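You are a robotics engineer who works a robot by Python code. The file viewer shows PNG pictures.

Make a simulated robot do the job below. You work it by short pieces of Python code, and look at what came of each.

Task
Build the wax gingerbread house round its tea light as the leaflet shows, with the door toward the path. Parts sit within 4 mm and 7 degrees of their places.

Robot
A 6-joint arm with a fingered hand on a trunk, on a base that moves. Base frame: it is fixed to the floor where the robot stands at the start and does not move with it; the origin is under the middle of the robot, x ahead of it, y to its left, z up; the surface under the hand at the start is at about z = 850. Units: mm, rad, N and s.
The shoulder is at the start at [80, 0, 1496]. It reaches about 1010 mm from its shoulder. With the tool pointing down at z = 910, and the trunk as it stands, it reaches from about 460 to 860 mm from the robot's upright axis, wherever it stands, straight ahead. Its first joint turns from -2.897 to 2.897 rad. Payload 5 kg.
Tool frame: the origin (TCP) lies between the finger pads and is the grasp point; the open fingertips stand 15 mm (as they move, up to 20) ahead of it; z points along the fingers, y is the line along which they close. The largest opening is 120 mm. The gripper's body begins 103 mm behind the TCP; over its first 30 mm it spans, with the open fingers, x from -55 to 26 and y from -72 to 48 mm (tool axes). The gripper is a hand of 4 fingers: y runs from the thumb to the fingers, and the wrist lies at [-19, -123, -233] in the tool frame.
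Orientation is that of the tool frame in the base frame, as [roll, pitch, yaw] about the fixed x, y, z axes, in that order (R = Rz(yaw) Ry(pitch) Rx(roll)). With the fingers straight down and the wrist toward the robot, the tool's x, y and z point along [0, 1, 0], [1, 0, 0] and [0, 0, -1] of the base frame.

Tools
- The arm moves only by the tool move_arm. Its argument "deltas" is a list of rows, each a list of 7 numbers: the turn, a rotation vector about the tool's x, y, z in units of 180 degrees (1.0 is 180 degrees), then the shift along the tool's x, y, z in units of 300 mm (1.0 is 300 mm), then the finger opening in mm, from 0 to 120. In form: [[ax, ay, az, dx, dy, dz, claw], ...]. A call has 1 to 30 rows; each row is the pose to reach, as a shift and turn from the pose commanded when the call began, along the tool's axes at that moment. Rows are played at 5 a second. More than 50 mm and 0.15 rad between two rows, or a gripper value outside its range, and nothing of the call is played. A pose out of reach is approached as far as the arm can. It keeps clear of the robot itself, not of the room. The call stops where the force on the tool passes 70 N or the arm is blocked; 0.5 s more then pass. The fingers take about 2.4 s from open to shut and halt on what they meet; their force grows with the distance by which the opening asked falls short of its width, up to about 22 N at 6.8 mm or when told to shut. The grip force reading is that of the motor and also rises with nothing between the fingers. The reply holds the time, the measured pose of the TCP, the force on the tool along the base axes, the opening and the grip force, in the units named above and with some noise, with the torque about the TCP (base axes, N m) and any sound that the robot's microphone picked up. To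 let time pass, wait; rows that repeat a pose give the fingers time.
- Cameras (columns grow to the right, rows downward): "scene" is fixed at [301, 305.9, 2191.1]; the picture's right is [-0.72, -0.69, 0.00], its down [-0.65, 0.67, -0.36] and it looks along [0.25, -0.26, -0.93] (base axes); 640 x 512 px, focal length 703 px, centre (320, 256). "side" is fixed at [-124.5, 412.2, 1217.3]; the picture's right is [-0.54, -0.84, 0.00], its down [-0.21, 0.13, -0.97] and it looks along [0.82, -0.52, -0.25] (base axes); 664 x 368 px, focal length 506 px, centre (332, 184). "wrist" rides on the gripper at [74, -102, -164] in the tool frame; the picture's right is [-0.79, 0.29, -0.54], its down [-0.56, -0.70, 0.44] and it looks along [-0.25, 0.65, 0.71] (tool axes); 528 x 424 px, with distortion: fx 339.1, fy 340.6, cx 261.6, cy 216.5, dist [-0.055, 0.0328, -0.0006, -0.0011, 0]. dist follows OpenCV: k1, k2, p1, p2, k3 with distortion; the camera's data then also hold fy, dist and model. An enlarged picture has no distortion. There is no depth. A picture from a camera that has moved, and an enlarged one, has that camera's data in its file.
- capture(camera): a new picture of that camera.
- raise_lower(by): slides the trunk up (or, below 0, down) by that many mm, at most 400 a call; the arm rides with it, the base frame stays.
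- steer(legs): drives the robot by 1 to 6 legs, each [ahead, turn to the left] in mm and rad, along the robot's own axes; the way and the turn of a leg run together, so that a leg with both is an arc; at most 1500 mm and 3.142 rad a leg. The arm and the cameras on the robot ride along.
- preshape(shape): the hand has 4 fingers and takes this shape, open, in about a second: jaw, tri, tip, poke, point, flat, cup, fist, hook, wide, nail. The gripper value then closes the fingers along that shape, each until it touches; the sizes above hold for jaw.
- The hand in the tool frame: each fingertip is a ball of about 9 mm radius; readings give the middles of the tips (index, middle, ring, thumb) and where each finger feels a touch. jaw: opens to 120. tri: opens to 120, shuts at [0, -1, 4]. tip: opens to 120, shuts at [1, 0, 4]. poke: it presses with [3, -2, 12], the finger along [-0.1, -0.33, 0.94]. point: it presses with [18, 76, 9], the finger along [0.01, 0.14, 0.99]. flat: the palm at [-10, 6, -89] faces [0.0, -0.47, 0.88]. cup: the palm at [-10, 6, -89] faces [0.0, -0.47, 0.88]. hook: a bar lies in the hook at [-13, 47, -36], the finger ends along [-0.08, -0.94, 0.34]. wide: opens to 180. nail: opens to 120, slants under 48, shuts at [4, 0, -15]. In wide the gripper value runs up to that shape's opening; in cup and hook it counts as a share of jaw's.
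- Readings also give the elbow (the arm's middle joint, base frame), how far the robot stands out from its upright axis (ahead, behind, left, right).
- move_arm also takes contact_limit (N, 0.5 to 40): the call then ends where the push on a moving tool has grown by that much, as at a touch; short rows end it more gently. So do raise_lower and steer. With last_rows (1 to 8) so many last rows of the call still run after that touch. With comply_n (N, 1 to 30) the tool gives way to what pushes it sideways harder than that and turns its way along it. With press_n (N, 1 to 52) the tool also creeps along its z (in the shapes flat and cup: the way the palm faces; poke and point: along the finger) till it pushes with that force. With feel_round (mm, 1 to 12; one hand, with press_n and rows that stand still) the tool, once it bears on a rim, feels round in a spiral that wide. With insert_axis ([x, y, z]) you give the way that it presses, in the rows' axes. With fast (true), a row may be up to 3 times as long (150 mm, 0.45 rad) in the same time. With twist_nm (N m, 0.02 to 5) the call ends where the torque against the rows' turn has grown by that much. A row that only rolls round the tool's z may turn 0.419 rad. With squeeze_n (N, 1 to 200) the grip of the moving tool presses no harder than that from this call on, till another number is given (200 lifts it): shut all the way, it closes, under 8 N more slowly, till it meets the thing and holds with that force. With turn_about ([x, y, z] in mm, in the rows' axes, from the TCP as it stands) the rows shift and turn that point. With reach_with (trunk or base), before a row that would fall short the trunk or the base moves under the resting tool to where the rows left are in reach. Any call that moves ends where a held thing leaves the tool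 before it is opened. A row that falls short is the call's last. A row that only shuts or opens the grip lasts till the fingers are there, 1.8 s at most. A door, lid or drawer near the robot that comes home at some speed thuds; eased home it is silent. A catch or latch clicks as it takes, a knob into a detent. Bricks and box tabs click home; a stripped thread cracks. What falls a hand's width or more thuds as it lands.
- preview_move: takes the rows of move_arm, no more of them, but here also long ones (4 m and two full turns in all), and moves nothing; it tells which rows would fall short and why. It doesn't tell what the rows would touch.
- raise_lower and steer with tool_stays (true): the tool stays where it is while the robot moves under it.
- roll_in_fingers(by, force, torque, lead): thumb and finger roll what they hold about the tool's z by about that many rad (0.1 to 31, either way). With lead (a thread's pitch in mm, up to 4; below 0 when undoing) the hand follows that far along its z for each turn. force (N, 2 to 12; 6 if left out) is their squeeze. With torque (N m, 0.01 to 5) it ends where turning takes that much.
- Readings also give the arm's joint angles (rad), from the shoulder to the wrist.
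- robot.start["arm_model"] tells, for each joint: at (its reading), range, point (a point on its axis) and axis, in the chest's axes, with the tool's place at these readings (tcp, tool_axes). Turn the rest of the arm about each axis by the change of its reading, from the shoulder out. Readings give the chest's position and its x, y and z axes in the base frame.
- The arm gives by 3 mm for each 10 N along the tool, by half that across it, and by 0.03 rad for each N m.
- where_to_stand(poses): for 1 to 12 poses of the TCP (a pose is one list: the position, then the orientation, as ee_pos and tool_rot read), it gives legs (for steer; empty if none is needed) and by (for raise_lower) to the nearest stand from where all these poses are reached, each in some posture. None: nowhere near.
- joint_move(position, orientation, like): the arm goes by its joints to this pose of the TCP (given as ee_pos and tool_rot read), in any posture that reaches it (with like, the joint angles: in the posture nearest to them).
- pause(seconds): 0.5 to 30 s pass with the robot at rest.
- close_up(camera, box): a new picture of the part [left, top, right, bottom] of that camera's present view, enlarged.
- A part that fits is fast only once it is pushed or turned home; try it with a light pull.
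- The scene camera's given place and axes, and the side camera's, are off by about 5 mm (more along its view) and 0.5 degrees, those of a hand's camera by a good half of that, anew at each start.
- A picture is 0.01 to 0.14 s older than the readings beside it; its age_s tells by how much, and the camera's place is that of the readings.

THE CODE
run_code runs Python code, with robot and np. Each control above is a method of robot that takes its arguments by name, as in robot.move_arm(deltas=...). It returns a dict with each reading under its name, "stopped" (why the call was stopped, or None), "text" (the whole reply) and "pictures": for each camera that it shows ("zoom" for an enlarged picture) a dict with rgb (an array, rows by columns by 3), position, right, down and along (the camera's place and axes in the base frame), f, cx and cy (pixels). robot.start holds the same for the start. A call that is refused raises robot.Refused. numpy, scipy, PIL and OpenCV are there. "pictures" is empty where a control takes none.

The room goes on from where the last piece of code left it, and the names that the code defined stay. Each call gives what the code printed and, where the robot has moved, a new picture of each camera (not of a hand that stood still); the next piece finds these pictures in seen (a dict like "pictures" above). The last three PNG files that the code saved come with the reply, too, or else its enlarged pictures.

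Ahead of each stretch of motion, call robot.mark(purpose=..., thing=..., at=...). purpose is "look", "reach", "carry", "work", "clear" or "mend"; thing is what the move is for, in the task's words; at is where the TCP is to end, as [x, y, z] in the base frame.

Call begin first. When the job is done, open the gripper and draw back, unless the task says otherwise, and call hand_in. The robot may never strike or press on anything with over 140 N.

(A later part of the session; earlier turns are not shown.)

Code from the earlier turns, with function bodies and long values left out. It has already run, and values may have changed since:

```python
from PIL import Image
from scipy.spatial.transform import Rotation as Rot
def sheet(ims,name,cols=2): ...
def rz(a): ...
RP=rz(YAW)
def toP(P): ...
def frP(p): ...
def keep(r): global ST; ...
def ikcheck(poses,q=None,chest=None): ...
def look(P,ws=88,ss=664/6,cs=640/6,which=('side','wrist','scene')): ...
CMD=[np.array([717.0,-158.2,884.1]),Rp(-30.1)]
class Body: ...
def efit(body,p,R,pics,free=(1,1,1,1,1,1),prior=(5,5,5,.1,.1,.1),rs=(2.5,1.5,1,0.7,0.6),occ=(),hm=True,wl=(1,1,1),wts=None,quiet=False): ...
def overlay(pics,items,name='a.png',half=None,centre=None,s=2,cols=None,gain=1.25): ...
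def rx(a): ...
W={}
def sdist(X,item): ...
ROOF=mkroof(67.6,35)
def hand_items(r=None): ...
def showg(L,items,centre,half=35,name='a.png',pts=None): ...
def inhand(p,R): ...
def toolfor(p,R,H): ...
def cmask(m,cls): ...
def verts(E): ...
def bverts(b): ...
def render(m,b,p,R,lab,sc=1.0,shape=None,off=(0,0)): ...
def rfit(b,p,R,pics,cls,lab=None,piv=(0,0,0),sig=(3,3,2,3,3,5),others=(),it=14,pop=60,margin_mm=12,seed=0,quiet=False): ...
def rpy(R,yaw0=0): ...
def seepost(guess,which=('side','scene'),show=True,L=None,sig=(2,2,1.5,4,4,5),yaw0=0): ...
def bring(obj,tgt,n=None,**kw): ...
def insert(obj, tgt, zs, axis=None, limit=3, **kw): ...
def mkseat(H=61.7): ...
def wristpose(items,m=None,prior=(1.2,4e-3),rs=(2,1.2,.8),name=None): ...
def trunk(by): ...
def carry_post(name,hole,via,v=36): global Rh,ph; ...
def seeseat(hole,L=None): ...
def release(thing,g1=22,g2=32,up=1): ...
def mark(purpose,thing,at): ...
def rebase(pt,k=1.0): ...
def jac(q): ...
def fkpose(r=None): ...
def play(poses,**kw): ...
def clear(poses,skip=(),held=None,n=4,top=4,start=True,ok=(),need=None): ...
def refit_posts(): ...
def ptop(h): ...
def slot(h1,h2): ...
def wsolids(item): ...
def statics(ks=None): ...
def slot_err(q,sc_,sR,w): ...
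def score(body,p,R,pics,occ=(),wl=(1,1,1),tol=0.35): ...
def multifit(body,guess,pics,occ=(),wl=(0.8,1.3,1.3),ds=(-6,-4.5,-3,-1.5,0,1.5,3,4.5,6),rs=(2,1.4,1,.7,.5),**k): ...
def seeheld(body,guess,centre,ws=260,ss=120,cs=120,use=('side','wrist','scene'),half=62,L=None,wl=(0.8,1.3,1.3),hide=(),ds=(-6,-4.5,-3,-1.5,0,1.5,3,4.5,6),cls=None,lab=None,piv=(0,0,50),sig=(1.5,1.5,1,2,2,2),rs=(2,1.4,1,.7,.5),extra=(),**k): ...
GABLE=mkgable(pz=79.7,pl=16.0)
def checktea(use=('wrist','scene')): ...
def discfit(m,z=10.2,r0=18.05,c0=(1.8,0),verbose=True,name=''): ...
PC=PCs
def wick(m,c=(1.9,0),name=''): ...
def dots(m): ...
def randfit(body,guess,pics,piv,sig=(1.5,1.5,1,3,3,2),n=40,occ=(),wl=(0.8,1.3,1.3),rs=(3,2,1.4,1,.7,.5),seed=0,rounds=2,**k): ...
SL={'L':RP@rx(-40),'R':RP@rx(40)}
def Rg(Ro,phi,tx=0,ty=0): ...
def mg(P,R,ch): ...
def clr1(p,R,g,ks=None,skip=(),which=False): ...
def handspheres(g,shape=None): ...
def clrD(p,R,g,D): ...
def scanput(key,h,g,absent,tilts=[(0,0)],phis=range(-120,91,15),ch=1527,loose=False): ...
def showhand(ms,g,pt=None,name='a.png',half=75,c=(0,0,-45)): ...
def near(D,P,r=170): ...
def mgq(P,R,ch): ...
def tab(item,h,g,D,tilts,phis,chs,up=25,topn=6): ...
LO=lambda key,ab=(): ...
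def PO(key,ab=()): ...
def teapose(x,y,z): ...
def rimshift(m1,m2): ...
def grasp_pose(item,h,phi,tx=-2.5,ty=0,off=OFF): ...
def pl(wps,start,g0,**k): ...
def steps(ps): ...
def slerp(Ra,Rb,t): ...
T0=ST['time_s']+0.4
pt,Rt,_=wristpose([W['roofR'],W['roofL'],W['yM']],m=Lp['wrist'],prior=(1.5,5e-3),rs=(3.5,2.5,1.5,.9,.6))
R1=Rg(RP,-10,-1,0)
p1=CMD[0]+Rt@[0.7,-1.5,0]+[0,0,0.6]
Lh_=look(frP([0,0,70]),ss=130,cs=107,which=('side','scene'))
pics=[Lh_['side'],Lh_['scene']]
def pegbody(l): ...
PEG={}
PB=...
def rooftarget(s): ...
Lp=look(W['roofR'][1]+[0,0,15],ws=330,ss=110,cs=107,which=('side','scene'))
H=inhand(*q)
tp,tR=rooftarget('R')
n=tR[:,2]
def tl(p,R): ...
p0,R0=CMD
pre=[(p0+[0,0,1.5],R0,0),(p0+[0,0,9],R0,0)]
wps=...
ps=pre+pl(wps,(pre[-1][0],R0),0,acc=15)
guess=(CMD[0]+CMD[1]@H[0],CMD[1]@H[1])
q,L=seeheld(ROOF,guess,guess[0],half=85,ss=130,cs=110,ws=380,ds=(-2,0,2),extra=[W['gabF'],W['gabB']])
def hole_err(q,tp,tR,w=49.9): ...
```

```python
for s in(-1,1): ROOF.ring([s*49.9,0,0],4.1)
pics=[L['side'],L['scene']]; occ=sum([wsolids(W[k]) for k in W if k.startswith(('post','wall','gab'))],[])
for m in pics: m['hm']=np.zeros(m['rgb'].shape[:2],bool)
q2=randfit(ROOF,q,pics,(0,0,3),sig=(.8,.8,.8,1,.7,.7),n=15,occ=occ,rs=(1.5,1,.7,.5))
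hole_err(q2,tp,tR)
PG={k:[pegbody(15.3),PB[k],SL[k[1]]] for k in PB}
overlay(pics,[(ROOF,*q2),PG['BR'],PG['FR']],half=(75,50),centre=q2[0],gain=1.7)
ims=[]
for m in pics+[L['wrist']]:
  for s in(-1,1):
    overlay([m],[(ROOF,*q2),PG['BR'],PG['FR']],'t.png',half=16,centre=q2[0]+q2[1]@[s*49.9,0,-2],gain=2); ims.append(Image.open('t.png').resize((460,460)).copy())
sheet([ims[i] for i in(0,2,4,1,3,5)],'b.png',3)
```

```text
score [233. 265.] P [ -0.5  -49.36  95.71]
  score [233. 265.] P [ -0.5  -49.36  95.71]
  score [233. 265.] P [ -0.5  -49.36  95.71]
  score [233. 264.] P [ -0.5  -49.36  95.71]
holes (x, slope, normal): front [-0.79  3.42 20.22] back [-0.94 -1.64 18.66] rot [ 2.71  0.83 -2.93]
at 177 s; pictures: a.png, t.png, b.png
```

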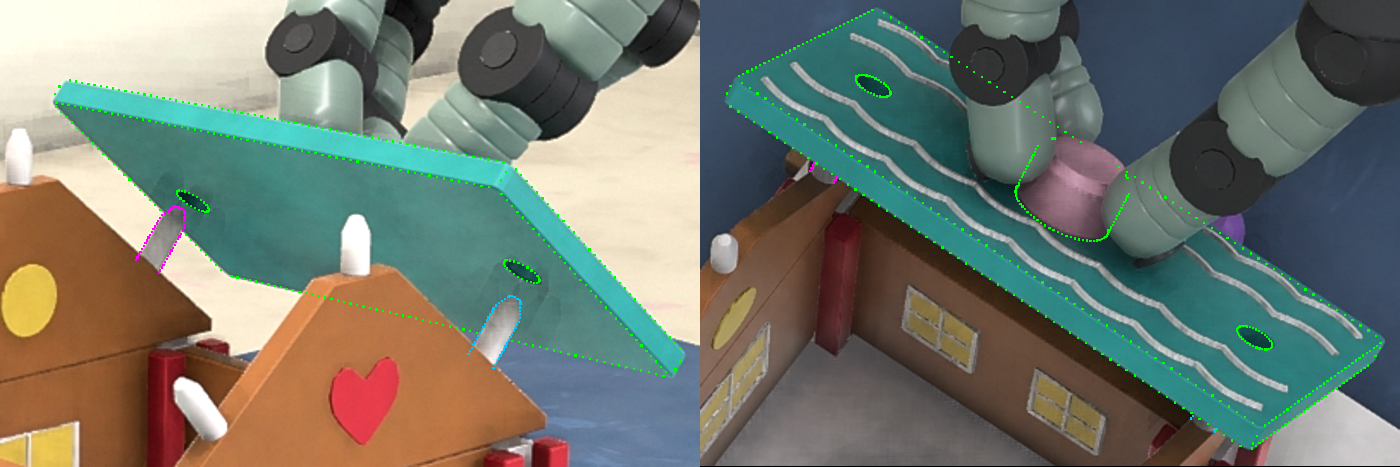

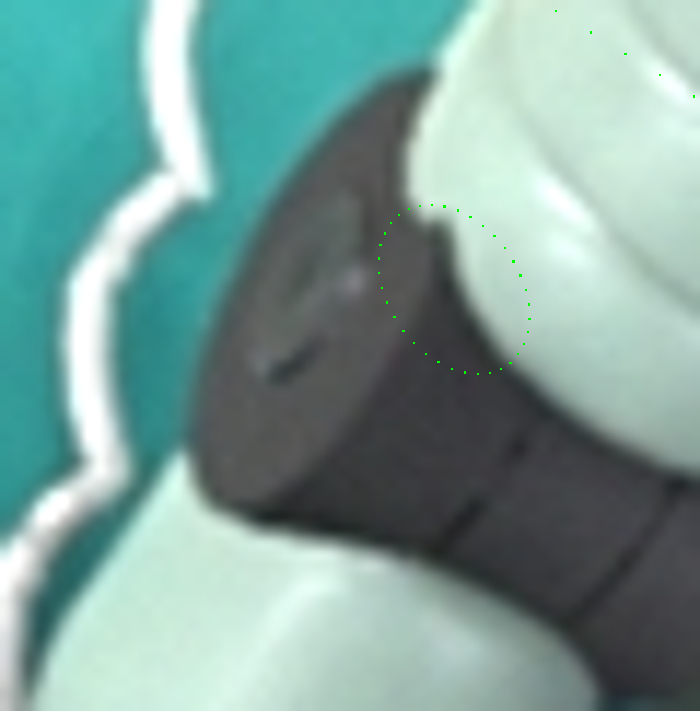

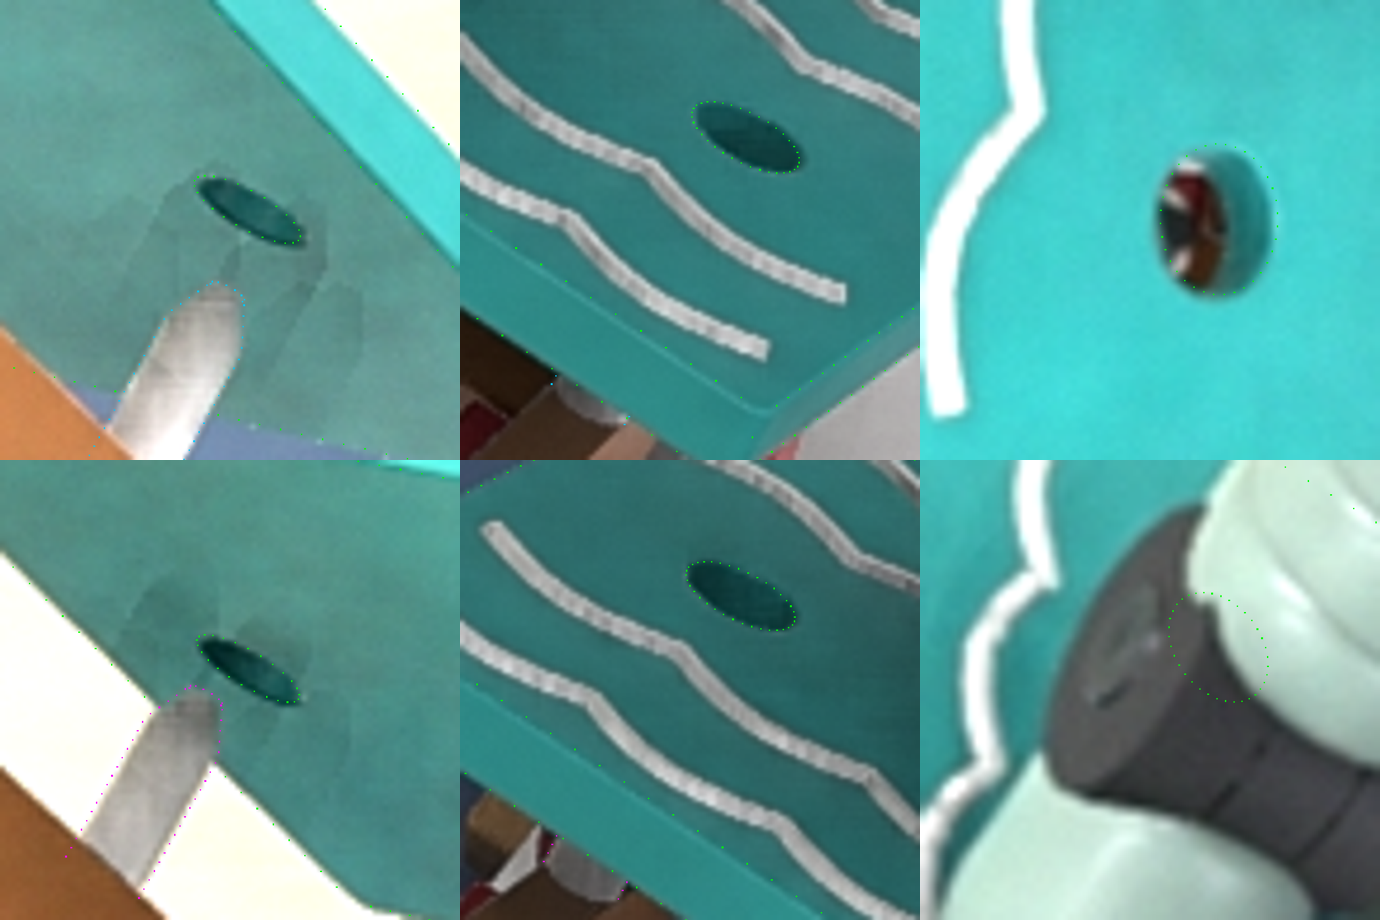

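```python
r=insert(q2,(tp,tR),[18,16.3,13,8.5,4,1,-0.6],axis=tR[:,2],limit=4)
L=look(tp,ss=130,cs=110,which=('side','scene')); pics=[L['side'],L['scene']]
for m in pics: m['hm']=np.zeros(m['rgb'].shape[:2],bool)
q=randfit(ROOF,(tp,tR),pics,(0,0,3),sig=(.8,.8,1.5,1,.7,.7),n=12,occ=occ,rs=(2,1.5,1,.7,.5)); hole_err(q,tp,tR)
overlay(pics,[(ROOF,*q),W['gabF'],W['gabB']],half=(75,50),centre=q[0],gain=1.7)
wick(L['scene'],(1.4,0)); print('elapsed',ST['time_s']-T0)
```

```text
rows 7 ik [0.0, 0.36, 0.05]
t 178.5 pos [ 598.2 -158.6  982.8] P [ -0.24 -52.68  96.04] phi -6.31 zdir [0.022, 0.615, -0.788] F [0.7, -1.2, 0.4] open 13.7 gf 11.0 stopped None
   tips [11.0, 12.2, 5.2] [-10.7, 14.8, 4.3] [1.1, -17.3, 3.2] chest [-1.6, -0.7, 1479.1] ['touch: [[6.9, 7.8, 4.8], [-8.4, 8.7, 6.5], -, [0.2, -10.4, 5.0]]', "joints allow a turn about the tool's z of: [1.396, -1.047]"]
   err vs cmd [ 0.16 -2.39 -0.69] [-1.92  2.06  1.67]
   fk err [-0.07 -2.16 -0.97] [1.57 3.29 0.79]
  score [147. 283.] P [ -0.   -37.9   81.18]
  score [147. 283.] P [ -0.   -37.9   81.18]
  score [147. 283.] P [ -0.   -37.9   81.18]
  score [147. 283.] P [ -0.   -37.9   81.18]
holes (x, slope, normal): front [-0.33  0.26  0.99] back [-0.33  0.39  0.9 ] rot [-0.39  0.05  0.08]
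 wick x 1.57 y -0.17
elapsed 9.099999999999994
at 178 s; pictures: scene, wrist, side, a.png
```

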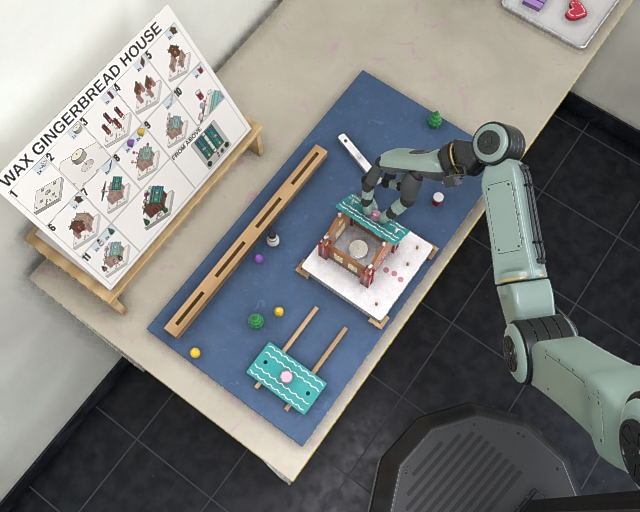

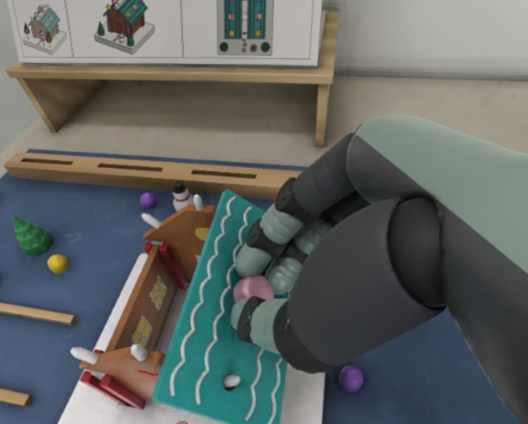

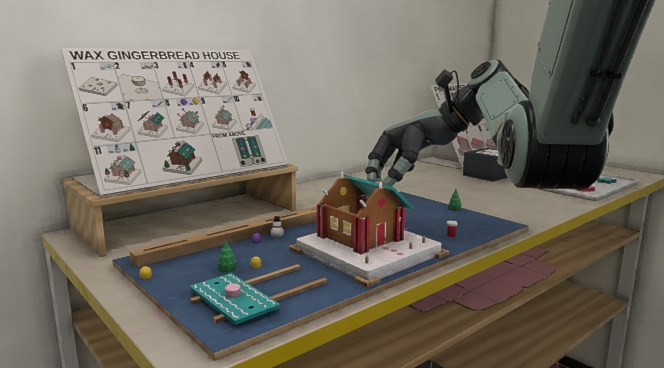

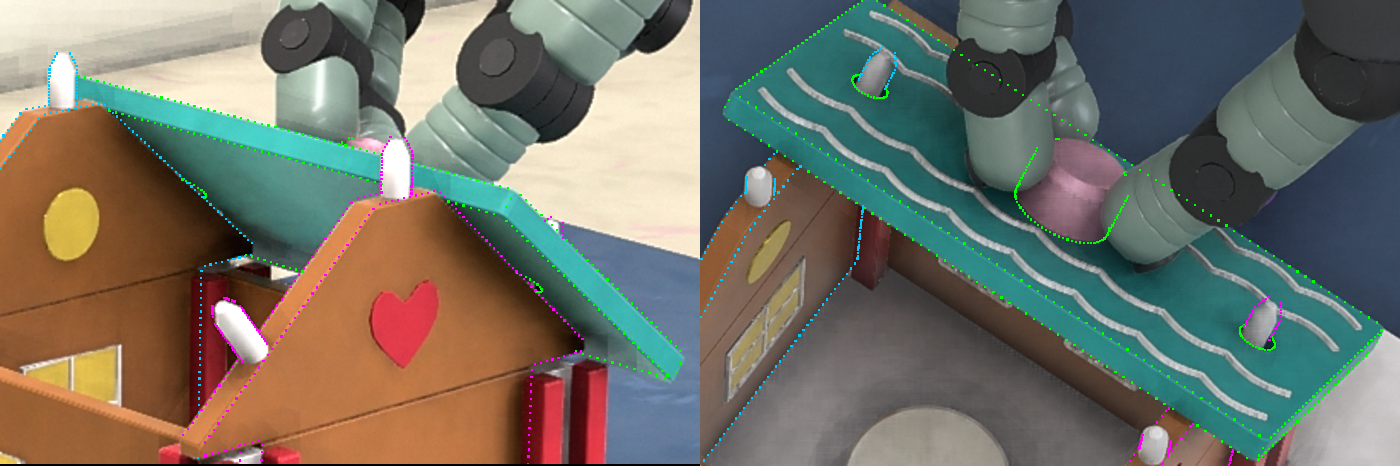

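```python
W['roofR_']=[ROOF,q[0]-tR[:,2]*0.3,q[1]]
def relrows(g,axis):
    p0,R0=CMD; return [(p0+axis*0.7,R0,g),(p0+axis*1.5,R0,g)]
pg,Rg_=grasp_pose(W['roofL'],6+10.2,-10,tx=-1); pg=pg+RP@[-0.9,1.0,0.4]
n=tR[:,2]; p0,R0=CMD
pre=relrows(30,n)
ps=pre+pl([(p0+n*32,R0,30,18),(frP([0,-30,150]),slerp(R0,Rg_,0.25),30,40),(frP([-8,80,150]),slerp(R0,Rg_,0.6),30,60),(pg+[0,-8,45],Rg_,30,35),(pg,Rg_,27)],(pre[-1][0],R0),30)
steps(ps); clear(ps[1:],skip=('tea','roofL'),top=6,start=False); print(ikcheck(ps)[:3])
```

```text
[ -0.1 -50.7  97.3] d 1 r 0.000 g 30
   [ -0.1 -51.3  97.9] d 1 r 0.000 g 30
   [ -0.1 -57.  104.7] d 9 r 0.000 g 30
   [ -0.  -61.6 126.6] d 22 r 0.035 g 30
   [ -0.5 -29.2 145.4] d 37 r 0.120 g 30
   [ -3.4  17.1 150. ] d 47 r 0.111 g 30
   [ -7.3  63.4 146.7] d 47 r 0.093 g 30
   [-12.4 108.1 134.5] d 47 r 0.076 g 30
   [-18.4 150.2 115.2] d 47 r 0.059 g 30
   [-24.6 191.7  94.6] d 47 r 0.056 g 30
   [-30.8 233.1  74.1] d 47 r 0.055 g 30
   [-35.6 267.   53.5] d 40 r 0.044 g 30
   [-37.  282.3  29.3] d 29 r 0.016 g 29
   [-36.8 286.4  12.3] d 18 r 0.002 g 27
   [-36.6 287.5   6. ] d 6 r 0.000 g 27
clear [('roofR_', 3.9), ('gabF', 10.9), ('gabB', 12.8), ('mat', 14.4), ('postBR', 16.5), ('wallR', 16.8)]
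(np.float64(0.0), np.float64(0.32), np.float64(0.21))
at 178 s; pictures: none, as the robot has not moved
```

```python
mark('clear','roof panel',ps[3][0]); 
mark('reach','roof panel',pg)
r=play(ps,squeeze_n=200)
mT=look(PC+[0,0,10],which=('scene',))['scene']; wick(mT,(1.5,0)); discfit(mT); print('elapsed',ST['time_s']-T0)
Lp=look(W['roofL'][1]+[0,0,15],ws=330,ss=110,cs=107)
pt,Rt,_=wristpose([W['roofL'],W['yL']],m=Lp['wrist'],prior=(1.5,5e-3),rs=(3.5,2.5,1.5,.9,.6))
print('knob in tool',(W['roofL'][1]+[0,0,16.2]-pt)@Rt,'by fk',(W['roofL'][1]+[0,0,16.2]-fkpose()[0])@fkpose()[1])
overlay([Lp[c] for c in('side','wrist','scene')],[W['roofL']],half=70,centre=W['roofL'][1]+[0,0,10])
```

```text
rows 15 ik [0.0, 0.32, 0.21]
t 182.9 pos [514.6 173.5 891.9] P [-37.86 287.71   5.14] phi -10.21 zdir [0.017, -0.006, -1.0] F [0.3, -0.1, 3.1] open 27.0 gf 0.0 stopped None
   tips [10.7, 22.6, 5.3] [-10.5, 23.5, 4.7] [0.6, -23.2, 4.0] chest [-0.4, -1.1, 1479.4] ['touch: [-, -, -, [4.4, -29.7, 16.0]]', "joints allow a turn about the tool's z of: [1.396, -2.269]"]
   err vs cmd [-1.27  0.05 -0.9 ] [-3.   -0.02 -3.56]
   fk err [-2.05 -1.06 -2.27] [-4.22  2.45 -3.71]
 wick x 1.65 y -0.14
 n 176 centre [1.18 0.39] tilt back -1.4 side 1.5 r 18.18 rms 0.07
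elapsed 13.5
wrist fit 219 / 270 tool P [-36.6  284.64   2.51] vs CMD [ 0.   -2.85 -3.53] rot [16.66 -2.46  0.56] vs read [ 1.26 -3.07 -2.63] vs given [ 1.6  -1.11 -2.41]
knob in tool [1.95 1.42 1.21] by fk [0.6  3.73 2.47]
at 183 s; pictures: scene, wrist, side, a.png
```

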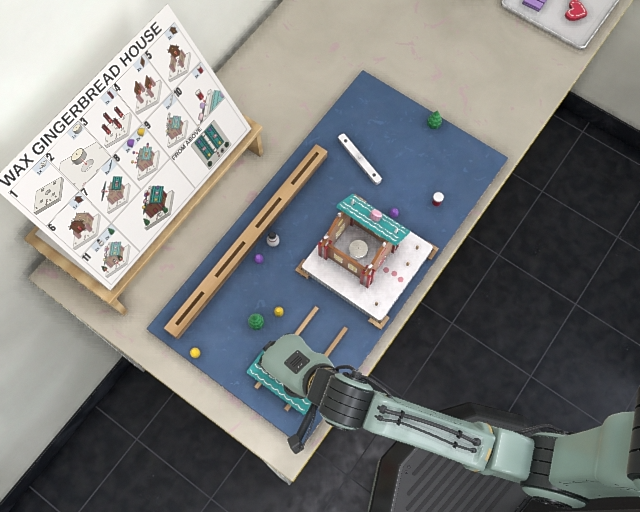

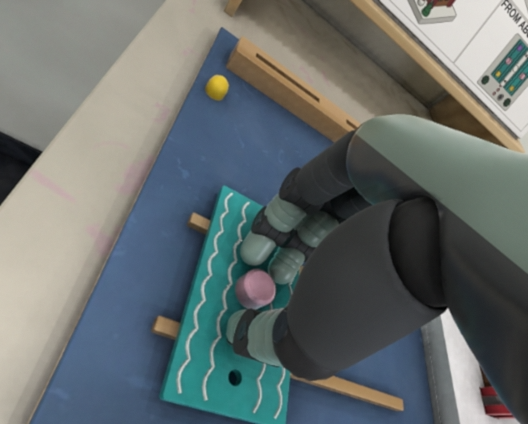

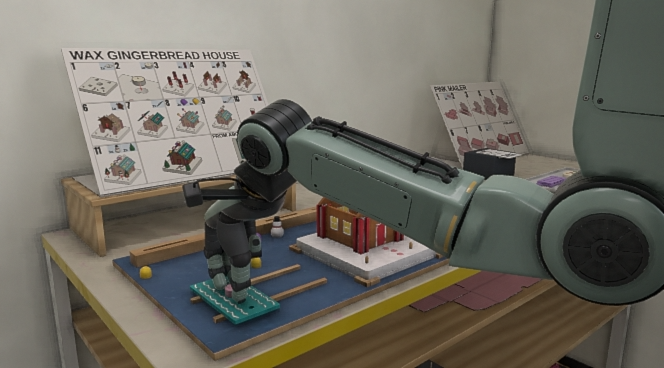

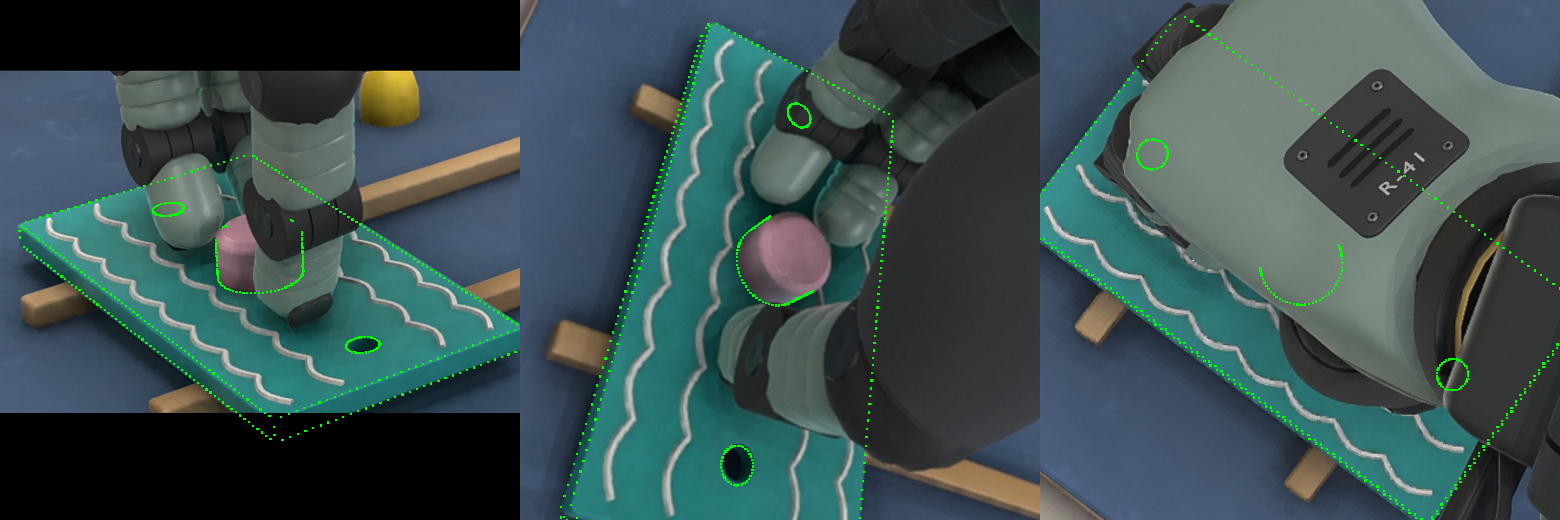

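```python
it=W.pop('roofL')
p1=CMD[0]+CMD[1]@[0.5,1.3,0]+[0,0,1.5]; R1=CMD[1]
H=((it[1]-p1)@R1,R1.T@it[2]@rz(-2)@rx(1.0)); print(H[0])
tp,tR=rooftarget('L'); n=tR[:,2]
def tl(p,R): return toolfor(p,R,H)
pre=[(p1,R1,0)]*4+[(p1+[0,0,2.5],R1,0)]
wps=[(*tl(frP([-30,265,55]),slerp(it[2],tR,0.12)),0,50),(*tl(tp+n*58+RP@[0,20,0],slerp(it[2],tR,0.95)),0,40),(*tl(tp+n*21,tR),0)]
ps=pre+pl(wps,(pre[-1][0],R1),0,acc=15)
steps(ps); clear(ps,held=(ROOF,*H,14),top=8,need=5); print(ikcheck(ps)[:3])
mark('carry','roof panel',tl(tp,tR)[0])
r=play(ps,squeeze_n=13)
guess=(CMD[0]+CMD[1]@H[0],CMD[1]@H[1])
L=look(guess[0],ss=130,cs=110,ws=380); pics=[L['side'],L['scene']]
q2=randfit(ROOF,guess,pics,(0,0,3),sig=(1.2,1.2,1.2,1.5,1,2),n=25,rs=(3,2,1.5,1,.7,.5),wl=(.8,1.3,1.3))
hole_err(q2,tp,tR); print('elapsed',ST['time_s']-T0)
overlay(pics+[L['wrist']],[(ROOF,*q2),PG['BL'],PG['FL']],half=80,centre=q2[0],gain=1.5)
```

```text
[-1.33  0.24 22.42]
   [-35.2 287.8   7.6] d 2 r 0.000 g 0
   [-35.2 287.8   7.6] d 0 r 0.000 g 0
   [-35.2 287.8   7.6] d 0 r 0.000 g 0
   [-35.2 287.8   7.6] d 0 r 0.000 g 0
   [-35.2 287.8  10.1] d 2 r 0.000 g 0
   [-34.7 285.5  17.9] d 8 r 0.012 g 0
   [-33.  278.7  39.8] d 23 r 0.037 g 0
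   [-28.8 258.9  71.6] d 38 r 0.086 g 0
   [-21.8 222.2  96. ] d 45 r 0.140 g 0
   [-14.5 183.6 111.6] d 42 r 0.142 g 0
   [ -7.5 146.2 126.8] d 41 r 0.137 g 0
   [ -2.6 111.4 131.9] d 36 r 0.104 g 0
   [ -1.   86.1 124.1] d 26 r 0.044 g 0
   [ -0.9  72.3 115.5] d 16 r 0.013 g 0
   [ -0.9  67.5 112.3] d 6 r 0.004 g 0
clear [('held-gabF', 4.1), ('held-gabB', 4.6), ('held-mat', 5.4), ('mat', 14.7), ('held-postBL', 17.5), ('held-postFL', 18.1), ('held-wallL', 22.5), ('gabF', 27.0)]
Traceback (most recent call last):
  File "code130", line 10, in <module>
    steps(ps); clear(ps,held=(ROOF,*H,14),top=8,need=5); print(ikcheck(ps)[:3])
               ~~~~~^^^^^^^^^^^^^^^^^^^^^^^^^^^^^^^^^^^
  File "code67", line 27, in clear
    if need is not None: assert all(v>=need or k in ok for k,v in srt),'too close'
                                ~~~^^^^^^^^^^^^^^^^^^^^^^^^^^^^^^^^^^^
AssertionError: too close
at 183 s; pictures: none, as the robot has not moved
```

```python
mark('carry','roof panel',tl(tp,tR)[0])
r=play(ps,squeeze_n=13)
guess=(CMD[0]+CMD[1]@H[0],CMD[1]@H[1])
L=look(guess[0],ss=130,cs=110,ws=380); pics=[L['side'],L['scene']]
q2=randfit(ROOF,guess,pics,(0,0,3),sig=(1.2,1.2,1.2,1.5,1,2),n=25,rs=(3,2,1.5,1,.7,.5),wl=(.8,1.3,1.3))
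hole_err(q2,tp,tR); print('elapsed',ST['time_s']-T0)
overlay(pics+[L['wrist']],[(ROOF,*q2),PG['BL'],PG['FL']],half=80,centre=q2[0],gain=1.5)
```

```text
rows 15 ik [0.0, 0.5, 0.12]
t 184.9 pos [521.  162.  926.3] P [-33.08 275.44  39.54] phi -9.10 zdir [0.017, -0.058, -0.998] F [0.0, 0.2, 0.6] open 0.0 gf 3.7 stopped stopped in row 9: the held thing left the tool; the commanded pose is now the measured one
   tips [11.8, 8.7, 4.6] [-10.8, 8.0, 5.7] [-0.3, -10.1, 3.6] chest [0.2, 0.6, 1479.7] ["joints allow a turn about the tool's z of: [1.222, -2.094]", 'stopped in row 9: the held thing left the tool; the commanded pose is now the measured one']
   err vs cmd [0. 0. 0.] [0. 0. 0.]
   fk err [-0.07  0.35  1.97] [-0.1  -1.27 -0.82]
  score [48. 73.] P [-28.66 270.06  13.23]
  score [37. 76.] P [-28.28 269.42  11.32]
  score [29. 72.] P [-27.88 269.67  13.07]
  score [30. 68.] P [-29.66 269.98  13.78]
holes (x, slope, normal): front [-27.37 216.38 103.79] back [-28.49 224.96  91.57] rot [39.64  8.47  2.3 ]
elapsed 15.5
at 185 s; pictures: scene, wrist, side, a.png
```

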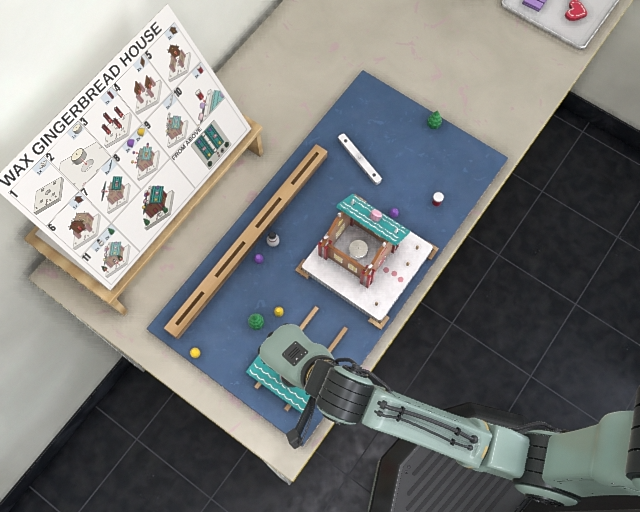

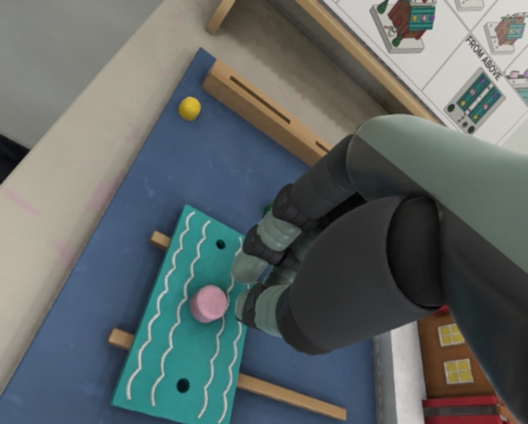

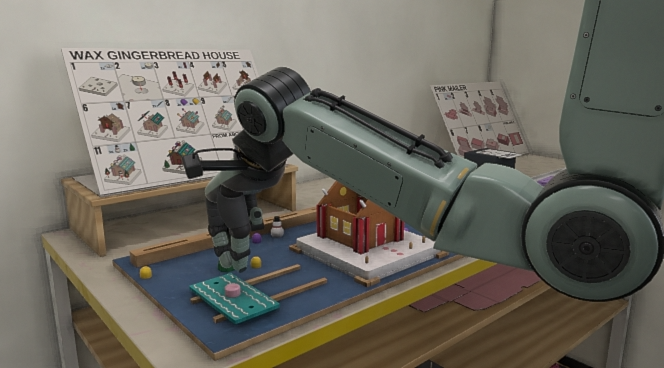

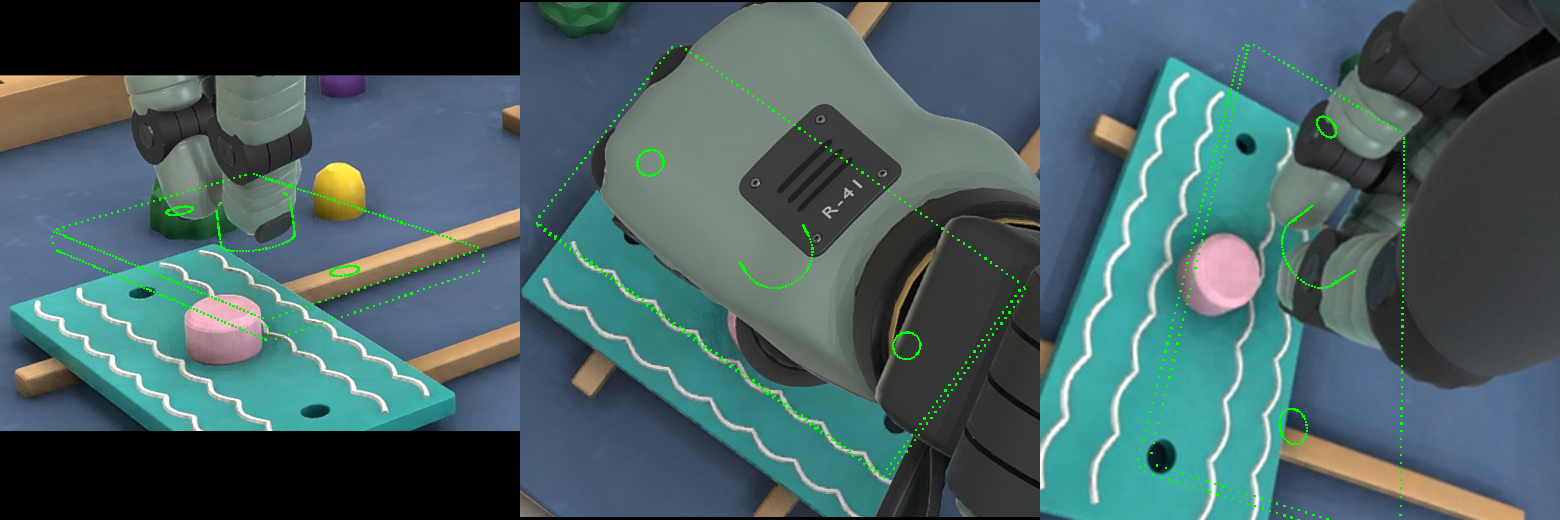

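```python
Lp=look(it[1]+[0,0,10],ws=380,ss=130,cs=107)
q=efit(ROOF,it[1],it[2],[Lp['side'],Lp['scene']],rs=(4,2.5,1.5,1,.6),wl=(.8,1.3,1.3),free=(1,1,0,0,0,1)); W['roofL']=[ROOF,*q]
pt,Rt,_=wristpose([W['roofL'],W['yL']],m=Lp['wrist'],prior=(2.5,2e-3),rs=(3.5,2.5,1.5,.9,.6))
print('fk',toP(fkpose()[0]),'wrist',toP(pt),'CMD',toP(CMD[0]))
overlay([Lp[c] for c in('side','wrist','scene')],[W['roofL']],half=70,centre=W['roofL'][1]+[0,0,10])
showhand([Lp['side']],0,pt=(pt,Rt),name='b.png',c=(0,0,5),half=35)
```

```text
fit P [-33.63 287.14 -14.84] rot deg (plate axes) [0.   0.   0.41] ['side 199/363', 'scene 88/201']
wrist fit 245 / 367 tool P [-31.94 276.2   40.35] vs CMD [1.15 0.75 0.81] rot [-1.82 -0.06 -3.07] vs read [1.15 0.75 0.81] vs given [1.85 0.15 0.19]
fk [-33.16 275.8   41.51] wrist [-31.94 276.2   40.35] CMD [-33.08 275.44  39.54]
at 185 s; pictures: a.png, b.png
```

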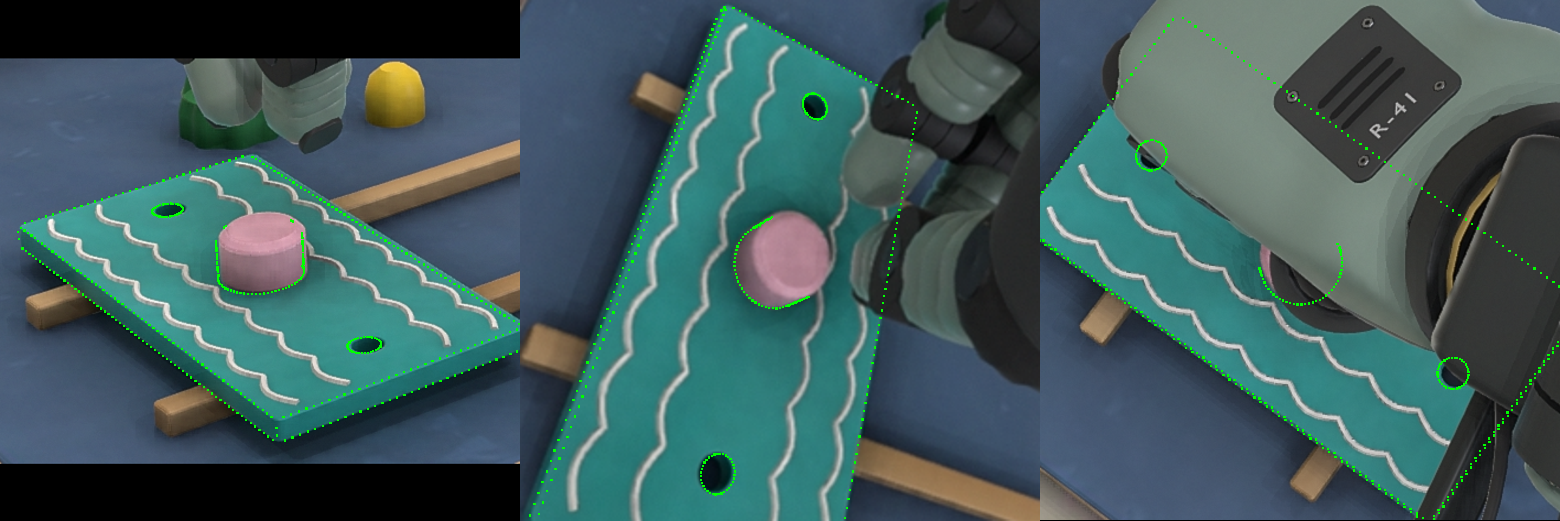

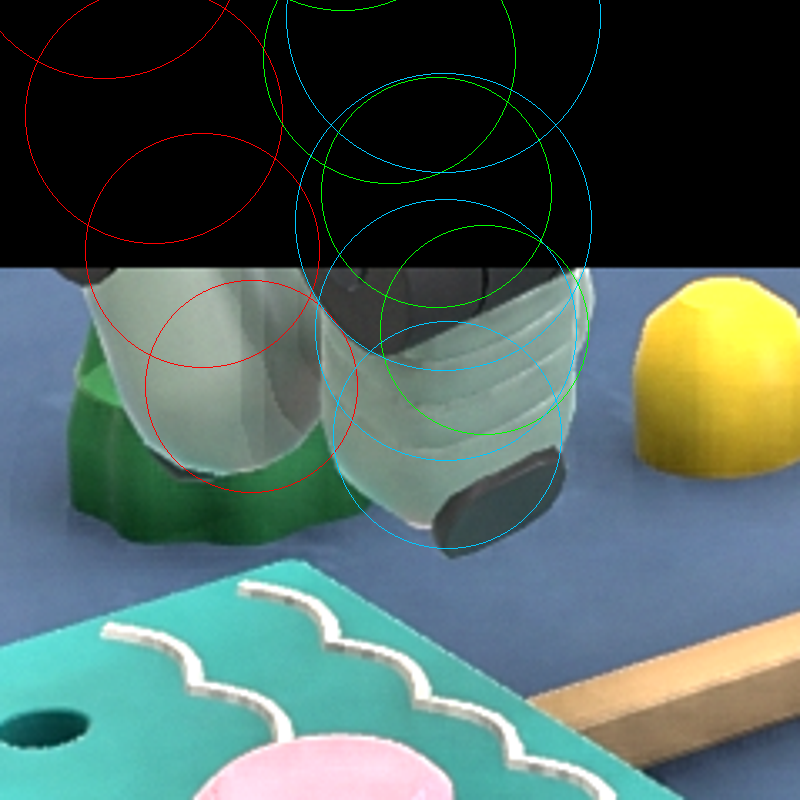

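```python
pg,Rg_=grasp_pose(W['roofL'],6+9.1,-10,tx=-1)
dR=Rg_@Rt.T; pc=CMD[0]+(pg-pt); Rc=dR@CMD[1]
p0=CMD[0]; d=pc-p0; dh=d*[1,1,0]
ps=[(p0+dh*0.35+[0,0,d[2]*0.05],slerp(CMD[1],Rc,.35),28),(p0+dh*0.8+[0,0,d[2]*0.2],slerp(CMD[1],Rc,.8),28),(p0+dh+[0,0,d[2]*0.5],Rc,28),(p0+dh+[0,0,d[2]*0.85],Rc,28),(pc,Rc,28)]
steps(ps)
mark('mend','roof panel',pg)
r=play(ps,squeeze_n=200)
Lp=look(W['roofL'][1]+[0,0,15],ws=380,ss=110,cs=107)
pt,Rt,_=wristpose([W['roofL'],W['yL']],m=Lp['wrist'],prior=(2.5,2e-3),rs=(3.5,2.5,1.5,.9,.6))
print('knob in tool',(W['roofL'][1]+[0,0,15.1]-pt)@Rt,'fk',toP(fkpose()[0]))
overlay([Lp[c] for c in('side','wrist')],[W['roofL']],half=45,centre=W['roofL'][1]+[0,0,10])
```

```text
[-34.  279.3  37.8] d 4 r 0.020 g 28
   [-35.1 284.3  32.4] d 7 r 0.026 g 28
   [-35.6 286.5  21.6] d 11 r 0.012 g 28
   [-35.6 286.5   9.1] d 13 r 0.000 g 28
   [-35.6 286.5   3.7] d 5 r 0.000 g 28
rows 5 ik [0.0, 0.58, 0.04]
t 186.3 pos [515.7 173.  889.9] P [-36.84 287.06   3.14] phi -9.30 zdir [0.011, 0.002, -1.0] F [-1.2, -0.3, 0.3] open 28.5 gf 0.1 stopped None
   tips [10.2, 23.8, 4.4] [-11.1, 22.8, 3.6] [0.2, -24.4, 2.7] chest [0.4, 0.2, 1479.7] ["joints allow a turn about the tool's z of: [1.396, -2.269]"]
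   err vs cmd [-1.26  0.36 -0.6 ] [2.36 6.62 2.05]
   fk err [-0.72  0.58  0.59] [4.83 5.98 3.46]
wrist fit 209 / 280 tool P [-34.74 285.89   1.67] vs CMD [ 0.9  -0.65 -2.07] rot [24.31  3.11  7.25] vs read [ 2.1  -1.17 -1.47] vs given [ 2.88 -0.61 -1.42]
knob in tool [1.37 0.89 1.46] fk [-36.37 287.12   4.33]
at 186 s; pictures: scene, wrist, side, a.png
```

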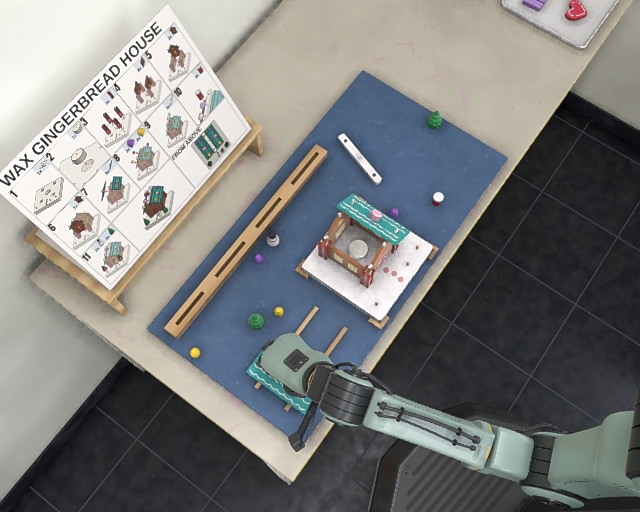

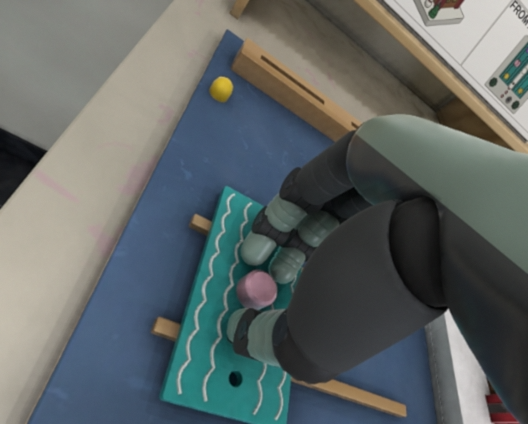

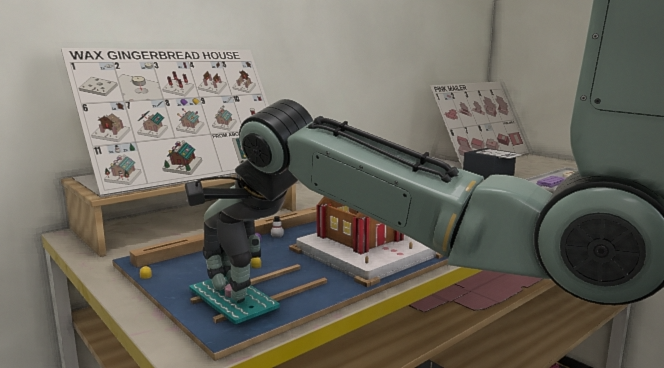

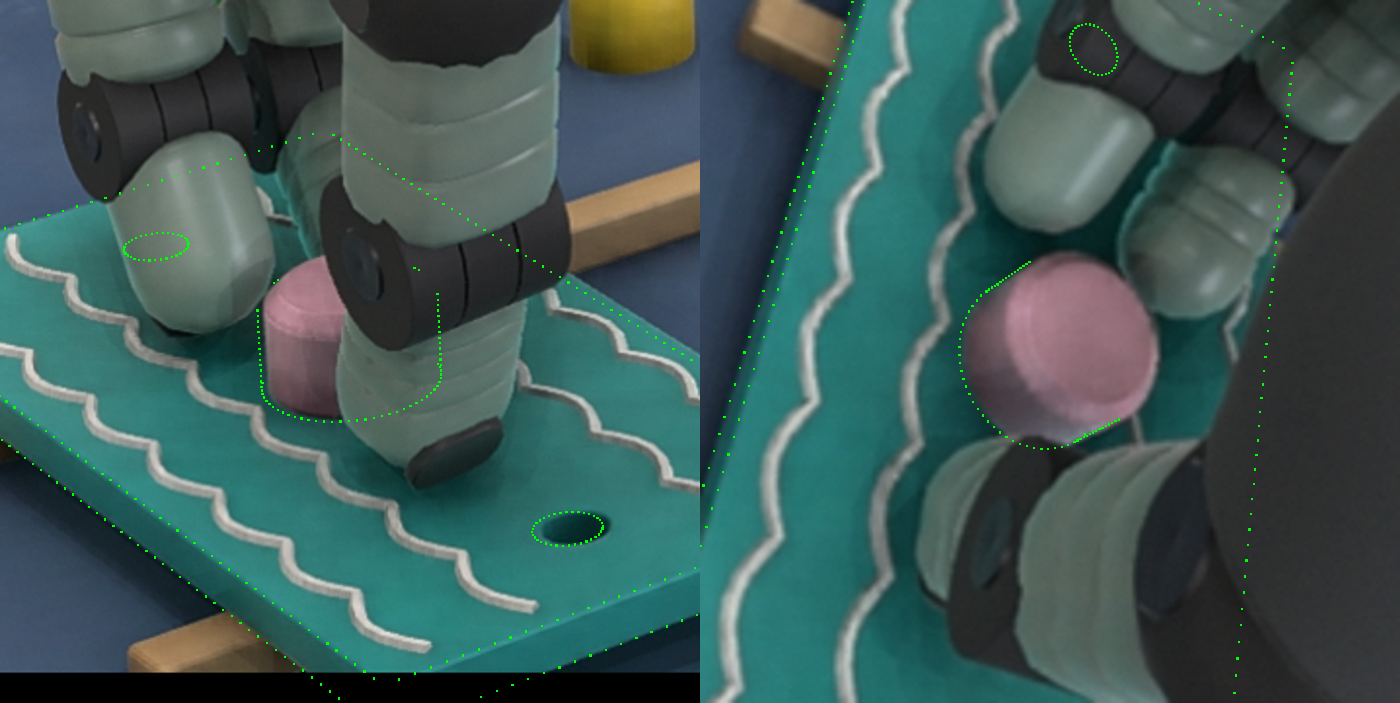

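```python
p1=CMD[0]+CMD[1]@[0.3,1.8,0]-[0,0,0.8]; R1=CMD[1]
r=play([(p1,R1,0)]*3,squeeze_n=11)
print('fk',toP(fkpose()[0]))
Lp=look(W['roofL'][1]+[0,0,15],ws=200,ss=110,cs=107)
overlay([Lp[c] for c in('side','wrist')],[W['roofL']],half=45,centre=W['roofL'][1]+[0,0,10])
```

```text
rows 3 ik [0.0, 0.66, 0.01]
t 187.3 pos [518.4 173.3 889.6] P [-34.12 286.99   2.84] phi -9.25 zdir [0.011, 0.002, -1.0] F [0.8, -0.8, 1.3] open 16.3 gf 1.7 stopped None
   tips [11.1, 14.6, 4.5] [-10.9, 18.3, 4.6] [0.9, -19.5, 3.5] chest [0.3, 0.2, 1479.7] ['mean force: [-0.02, 0.25, 0.57]', 'touch: [[6.4, 9.0, 4.5], -, -, [0.5, -13.3, 7.1]]', "joints allow a turn about the tool's z of: [1.396, -2.269]"]
   err vs cmd [-0.36  0.41 -0.13] [2.36 6.62 3.05]
   fk err [-1.27  0.98  1.4 ] [5.08 5.96 5.65]
fk [-35.09 287.52   4.36]
at 187 s; pictures: scene, wrist, side, a.png
```

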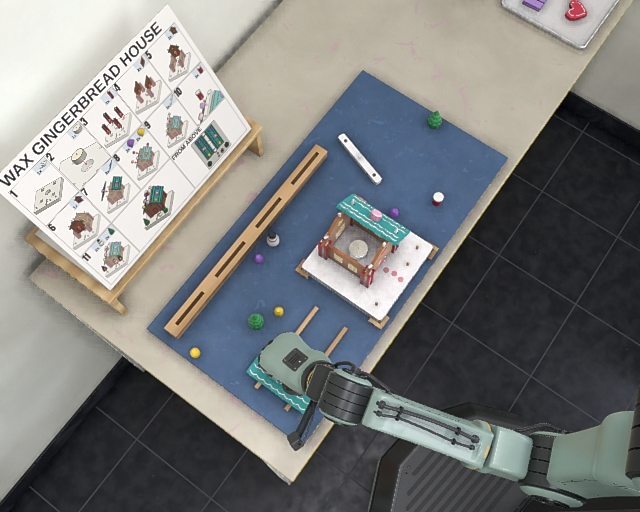

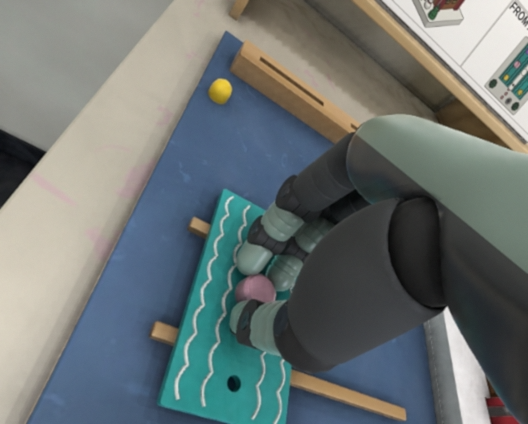

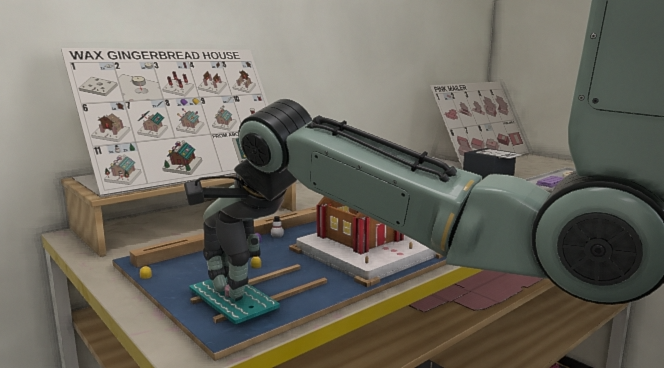

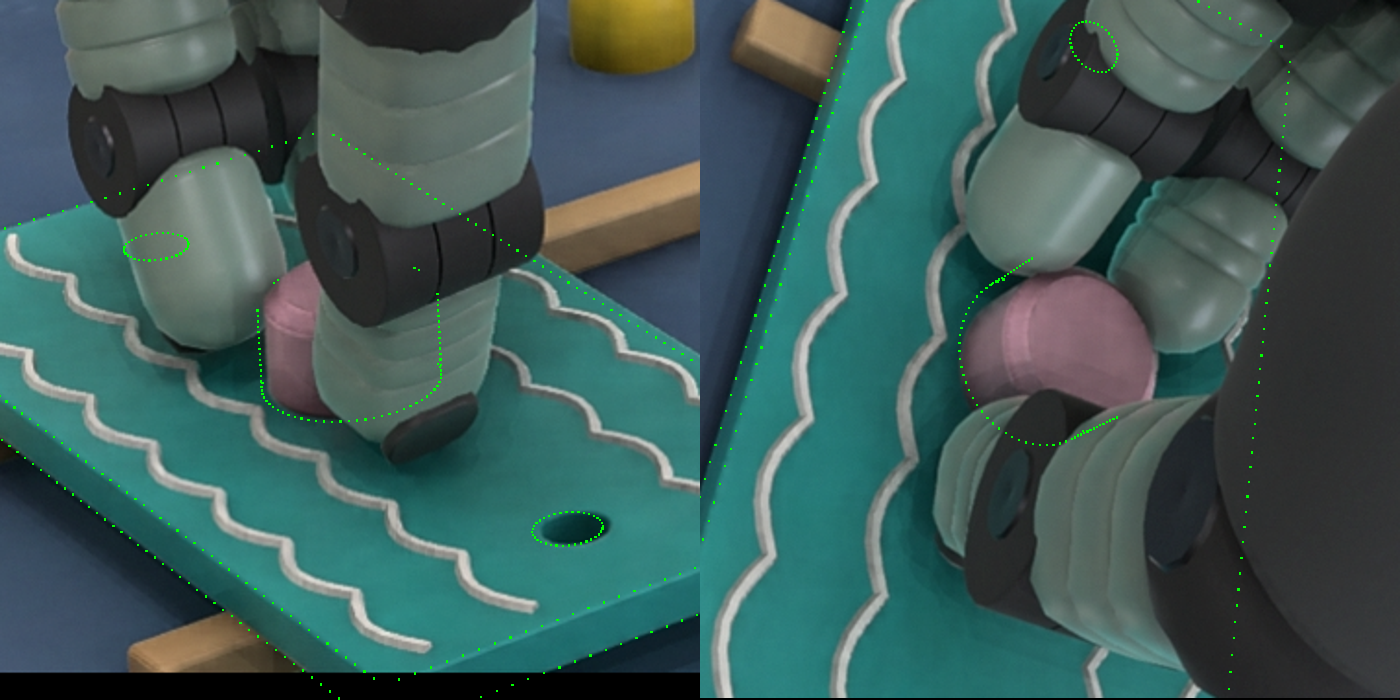

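```python
it=W.pop('roofL'); p1,R1=CMD
H=(np.array([-0.4,0.6,19.3]),R1.T@it[2]@rz(-2)@rx(1.0))
pre=[(p1,R1,0)]*2+[(p1+[0,0,2],R1,0)]
wps=[(*tl(frP([-30,265,55]),slerp(it[2],tR,0.12)),0,50),(*tl(tp+n*58+RP@[0,20,0],slerp(it[2],tR,0.95)),0,40),(*tl(tp+n*21.5,tR),0)]
ps=pre+pl(wps,(pre[-1][0],R1),0,acc=15)
clear(ps,held=(ROOF,*H,14),top=5,need=3.5)
mark('carry','roof panel',tl(tp,tR)[0])
r=play(ps)
if not r['stopped']:
    guess=(CMD[0]+CMD[1]@H[0],CMD[1]@H[1])
    L=look(guess[0],ss=130,cs=110,ws=380); pics=[L['side'],L['scene']]
    q2=randfit(ROOF,guess,pics,(0,0,3),sig=(1.2,1.2,1.2,1.5,1,2),n=25,rs=(3,2,1.5,1,.7,.5),wl=(.8,1.3,1.3))
    hole_err(q2,tp,tR); print('elapsed',ST['time_s']-T0)
    overlay(pics+[L['wrist']],[(ROOF,*q2),PG['BL'],PG['FL']],half=80,centre=q2[0],gain=1.5)
```

```text
clear [('held-gabF', 4.6), ('held-mat', 5.0), ('held-gabB', 5.1), ('mat', 11.2), ('held-postBL', 17.8)]
rows 14 ik [0.0, 0.49, 0.11]
t 190.6 pos [582.4 -42.3 998.1] P [ -0.06  64.69 111.34] phi -5.27 zdir [0.016, -0.652, -0.758] F [-0.5, 0.1, 0.0] open 0.0 gf 11.0 stopped None
   tips [10.8, 4.5, 3.8] [-11.8, 5.7, 2.9] [-0.1, -5.0, 2.2] chest [0.2, 0.2, 1479.7] ["joints allow a turn about the tool's z of: [1.745, -1.571]"]
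   err vs cmd [ 1.27 -0.26  0.38] [ 5.85  3.04 -0.78]
   fk err [0.67 0.42 1.22] [5.94 0.71 0.38]
  score [92. 41.] P [ 0.93 57.24 98.9 ]
  score [92. 41.] P [ 0.93 57.23 98.89]
  score [92. 41.] P [ 0.92 57.29 98.91]
  score [92. 40.] P [ 0.83 57.32 98.92]
holes (x, slope, normal): front [ 1.79 -0.84 20.67] back [ 0.88  5.92 32.27] rot [ 4.5  -6.52  4.15]
elapsed 21.19999999999999
at 191 s; pictures: scene, wrist, side, a.png
```

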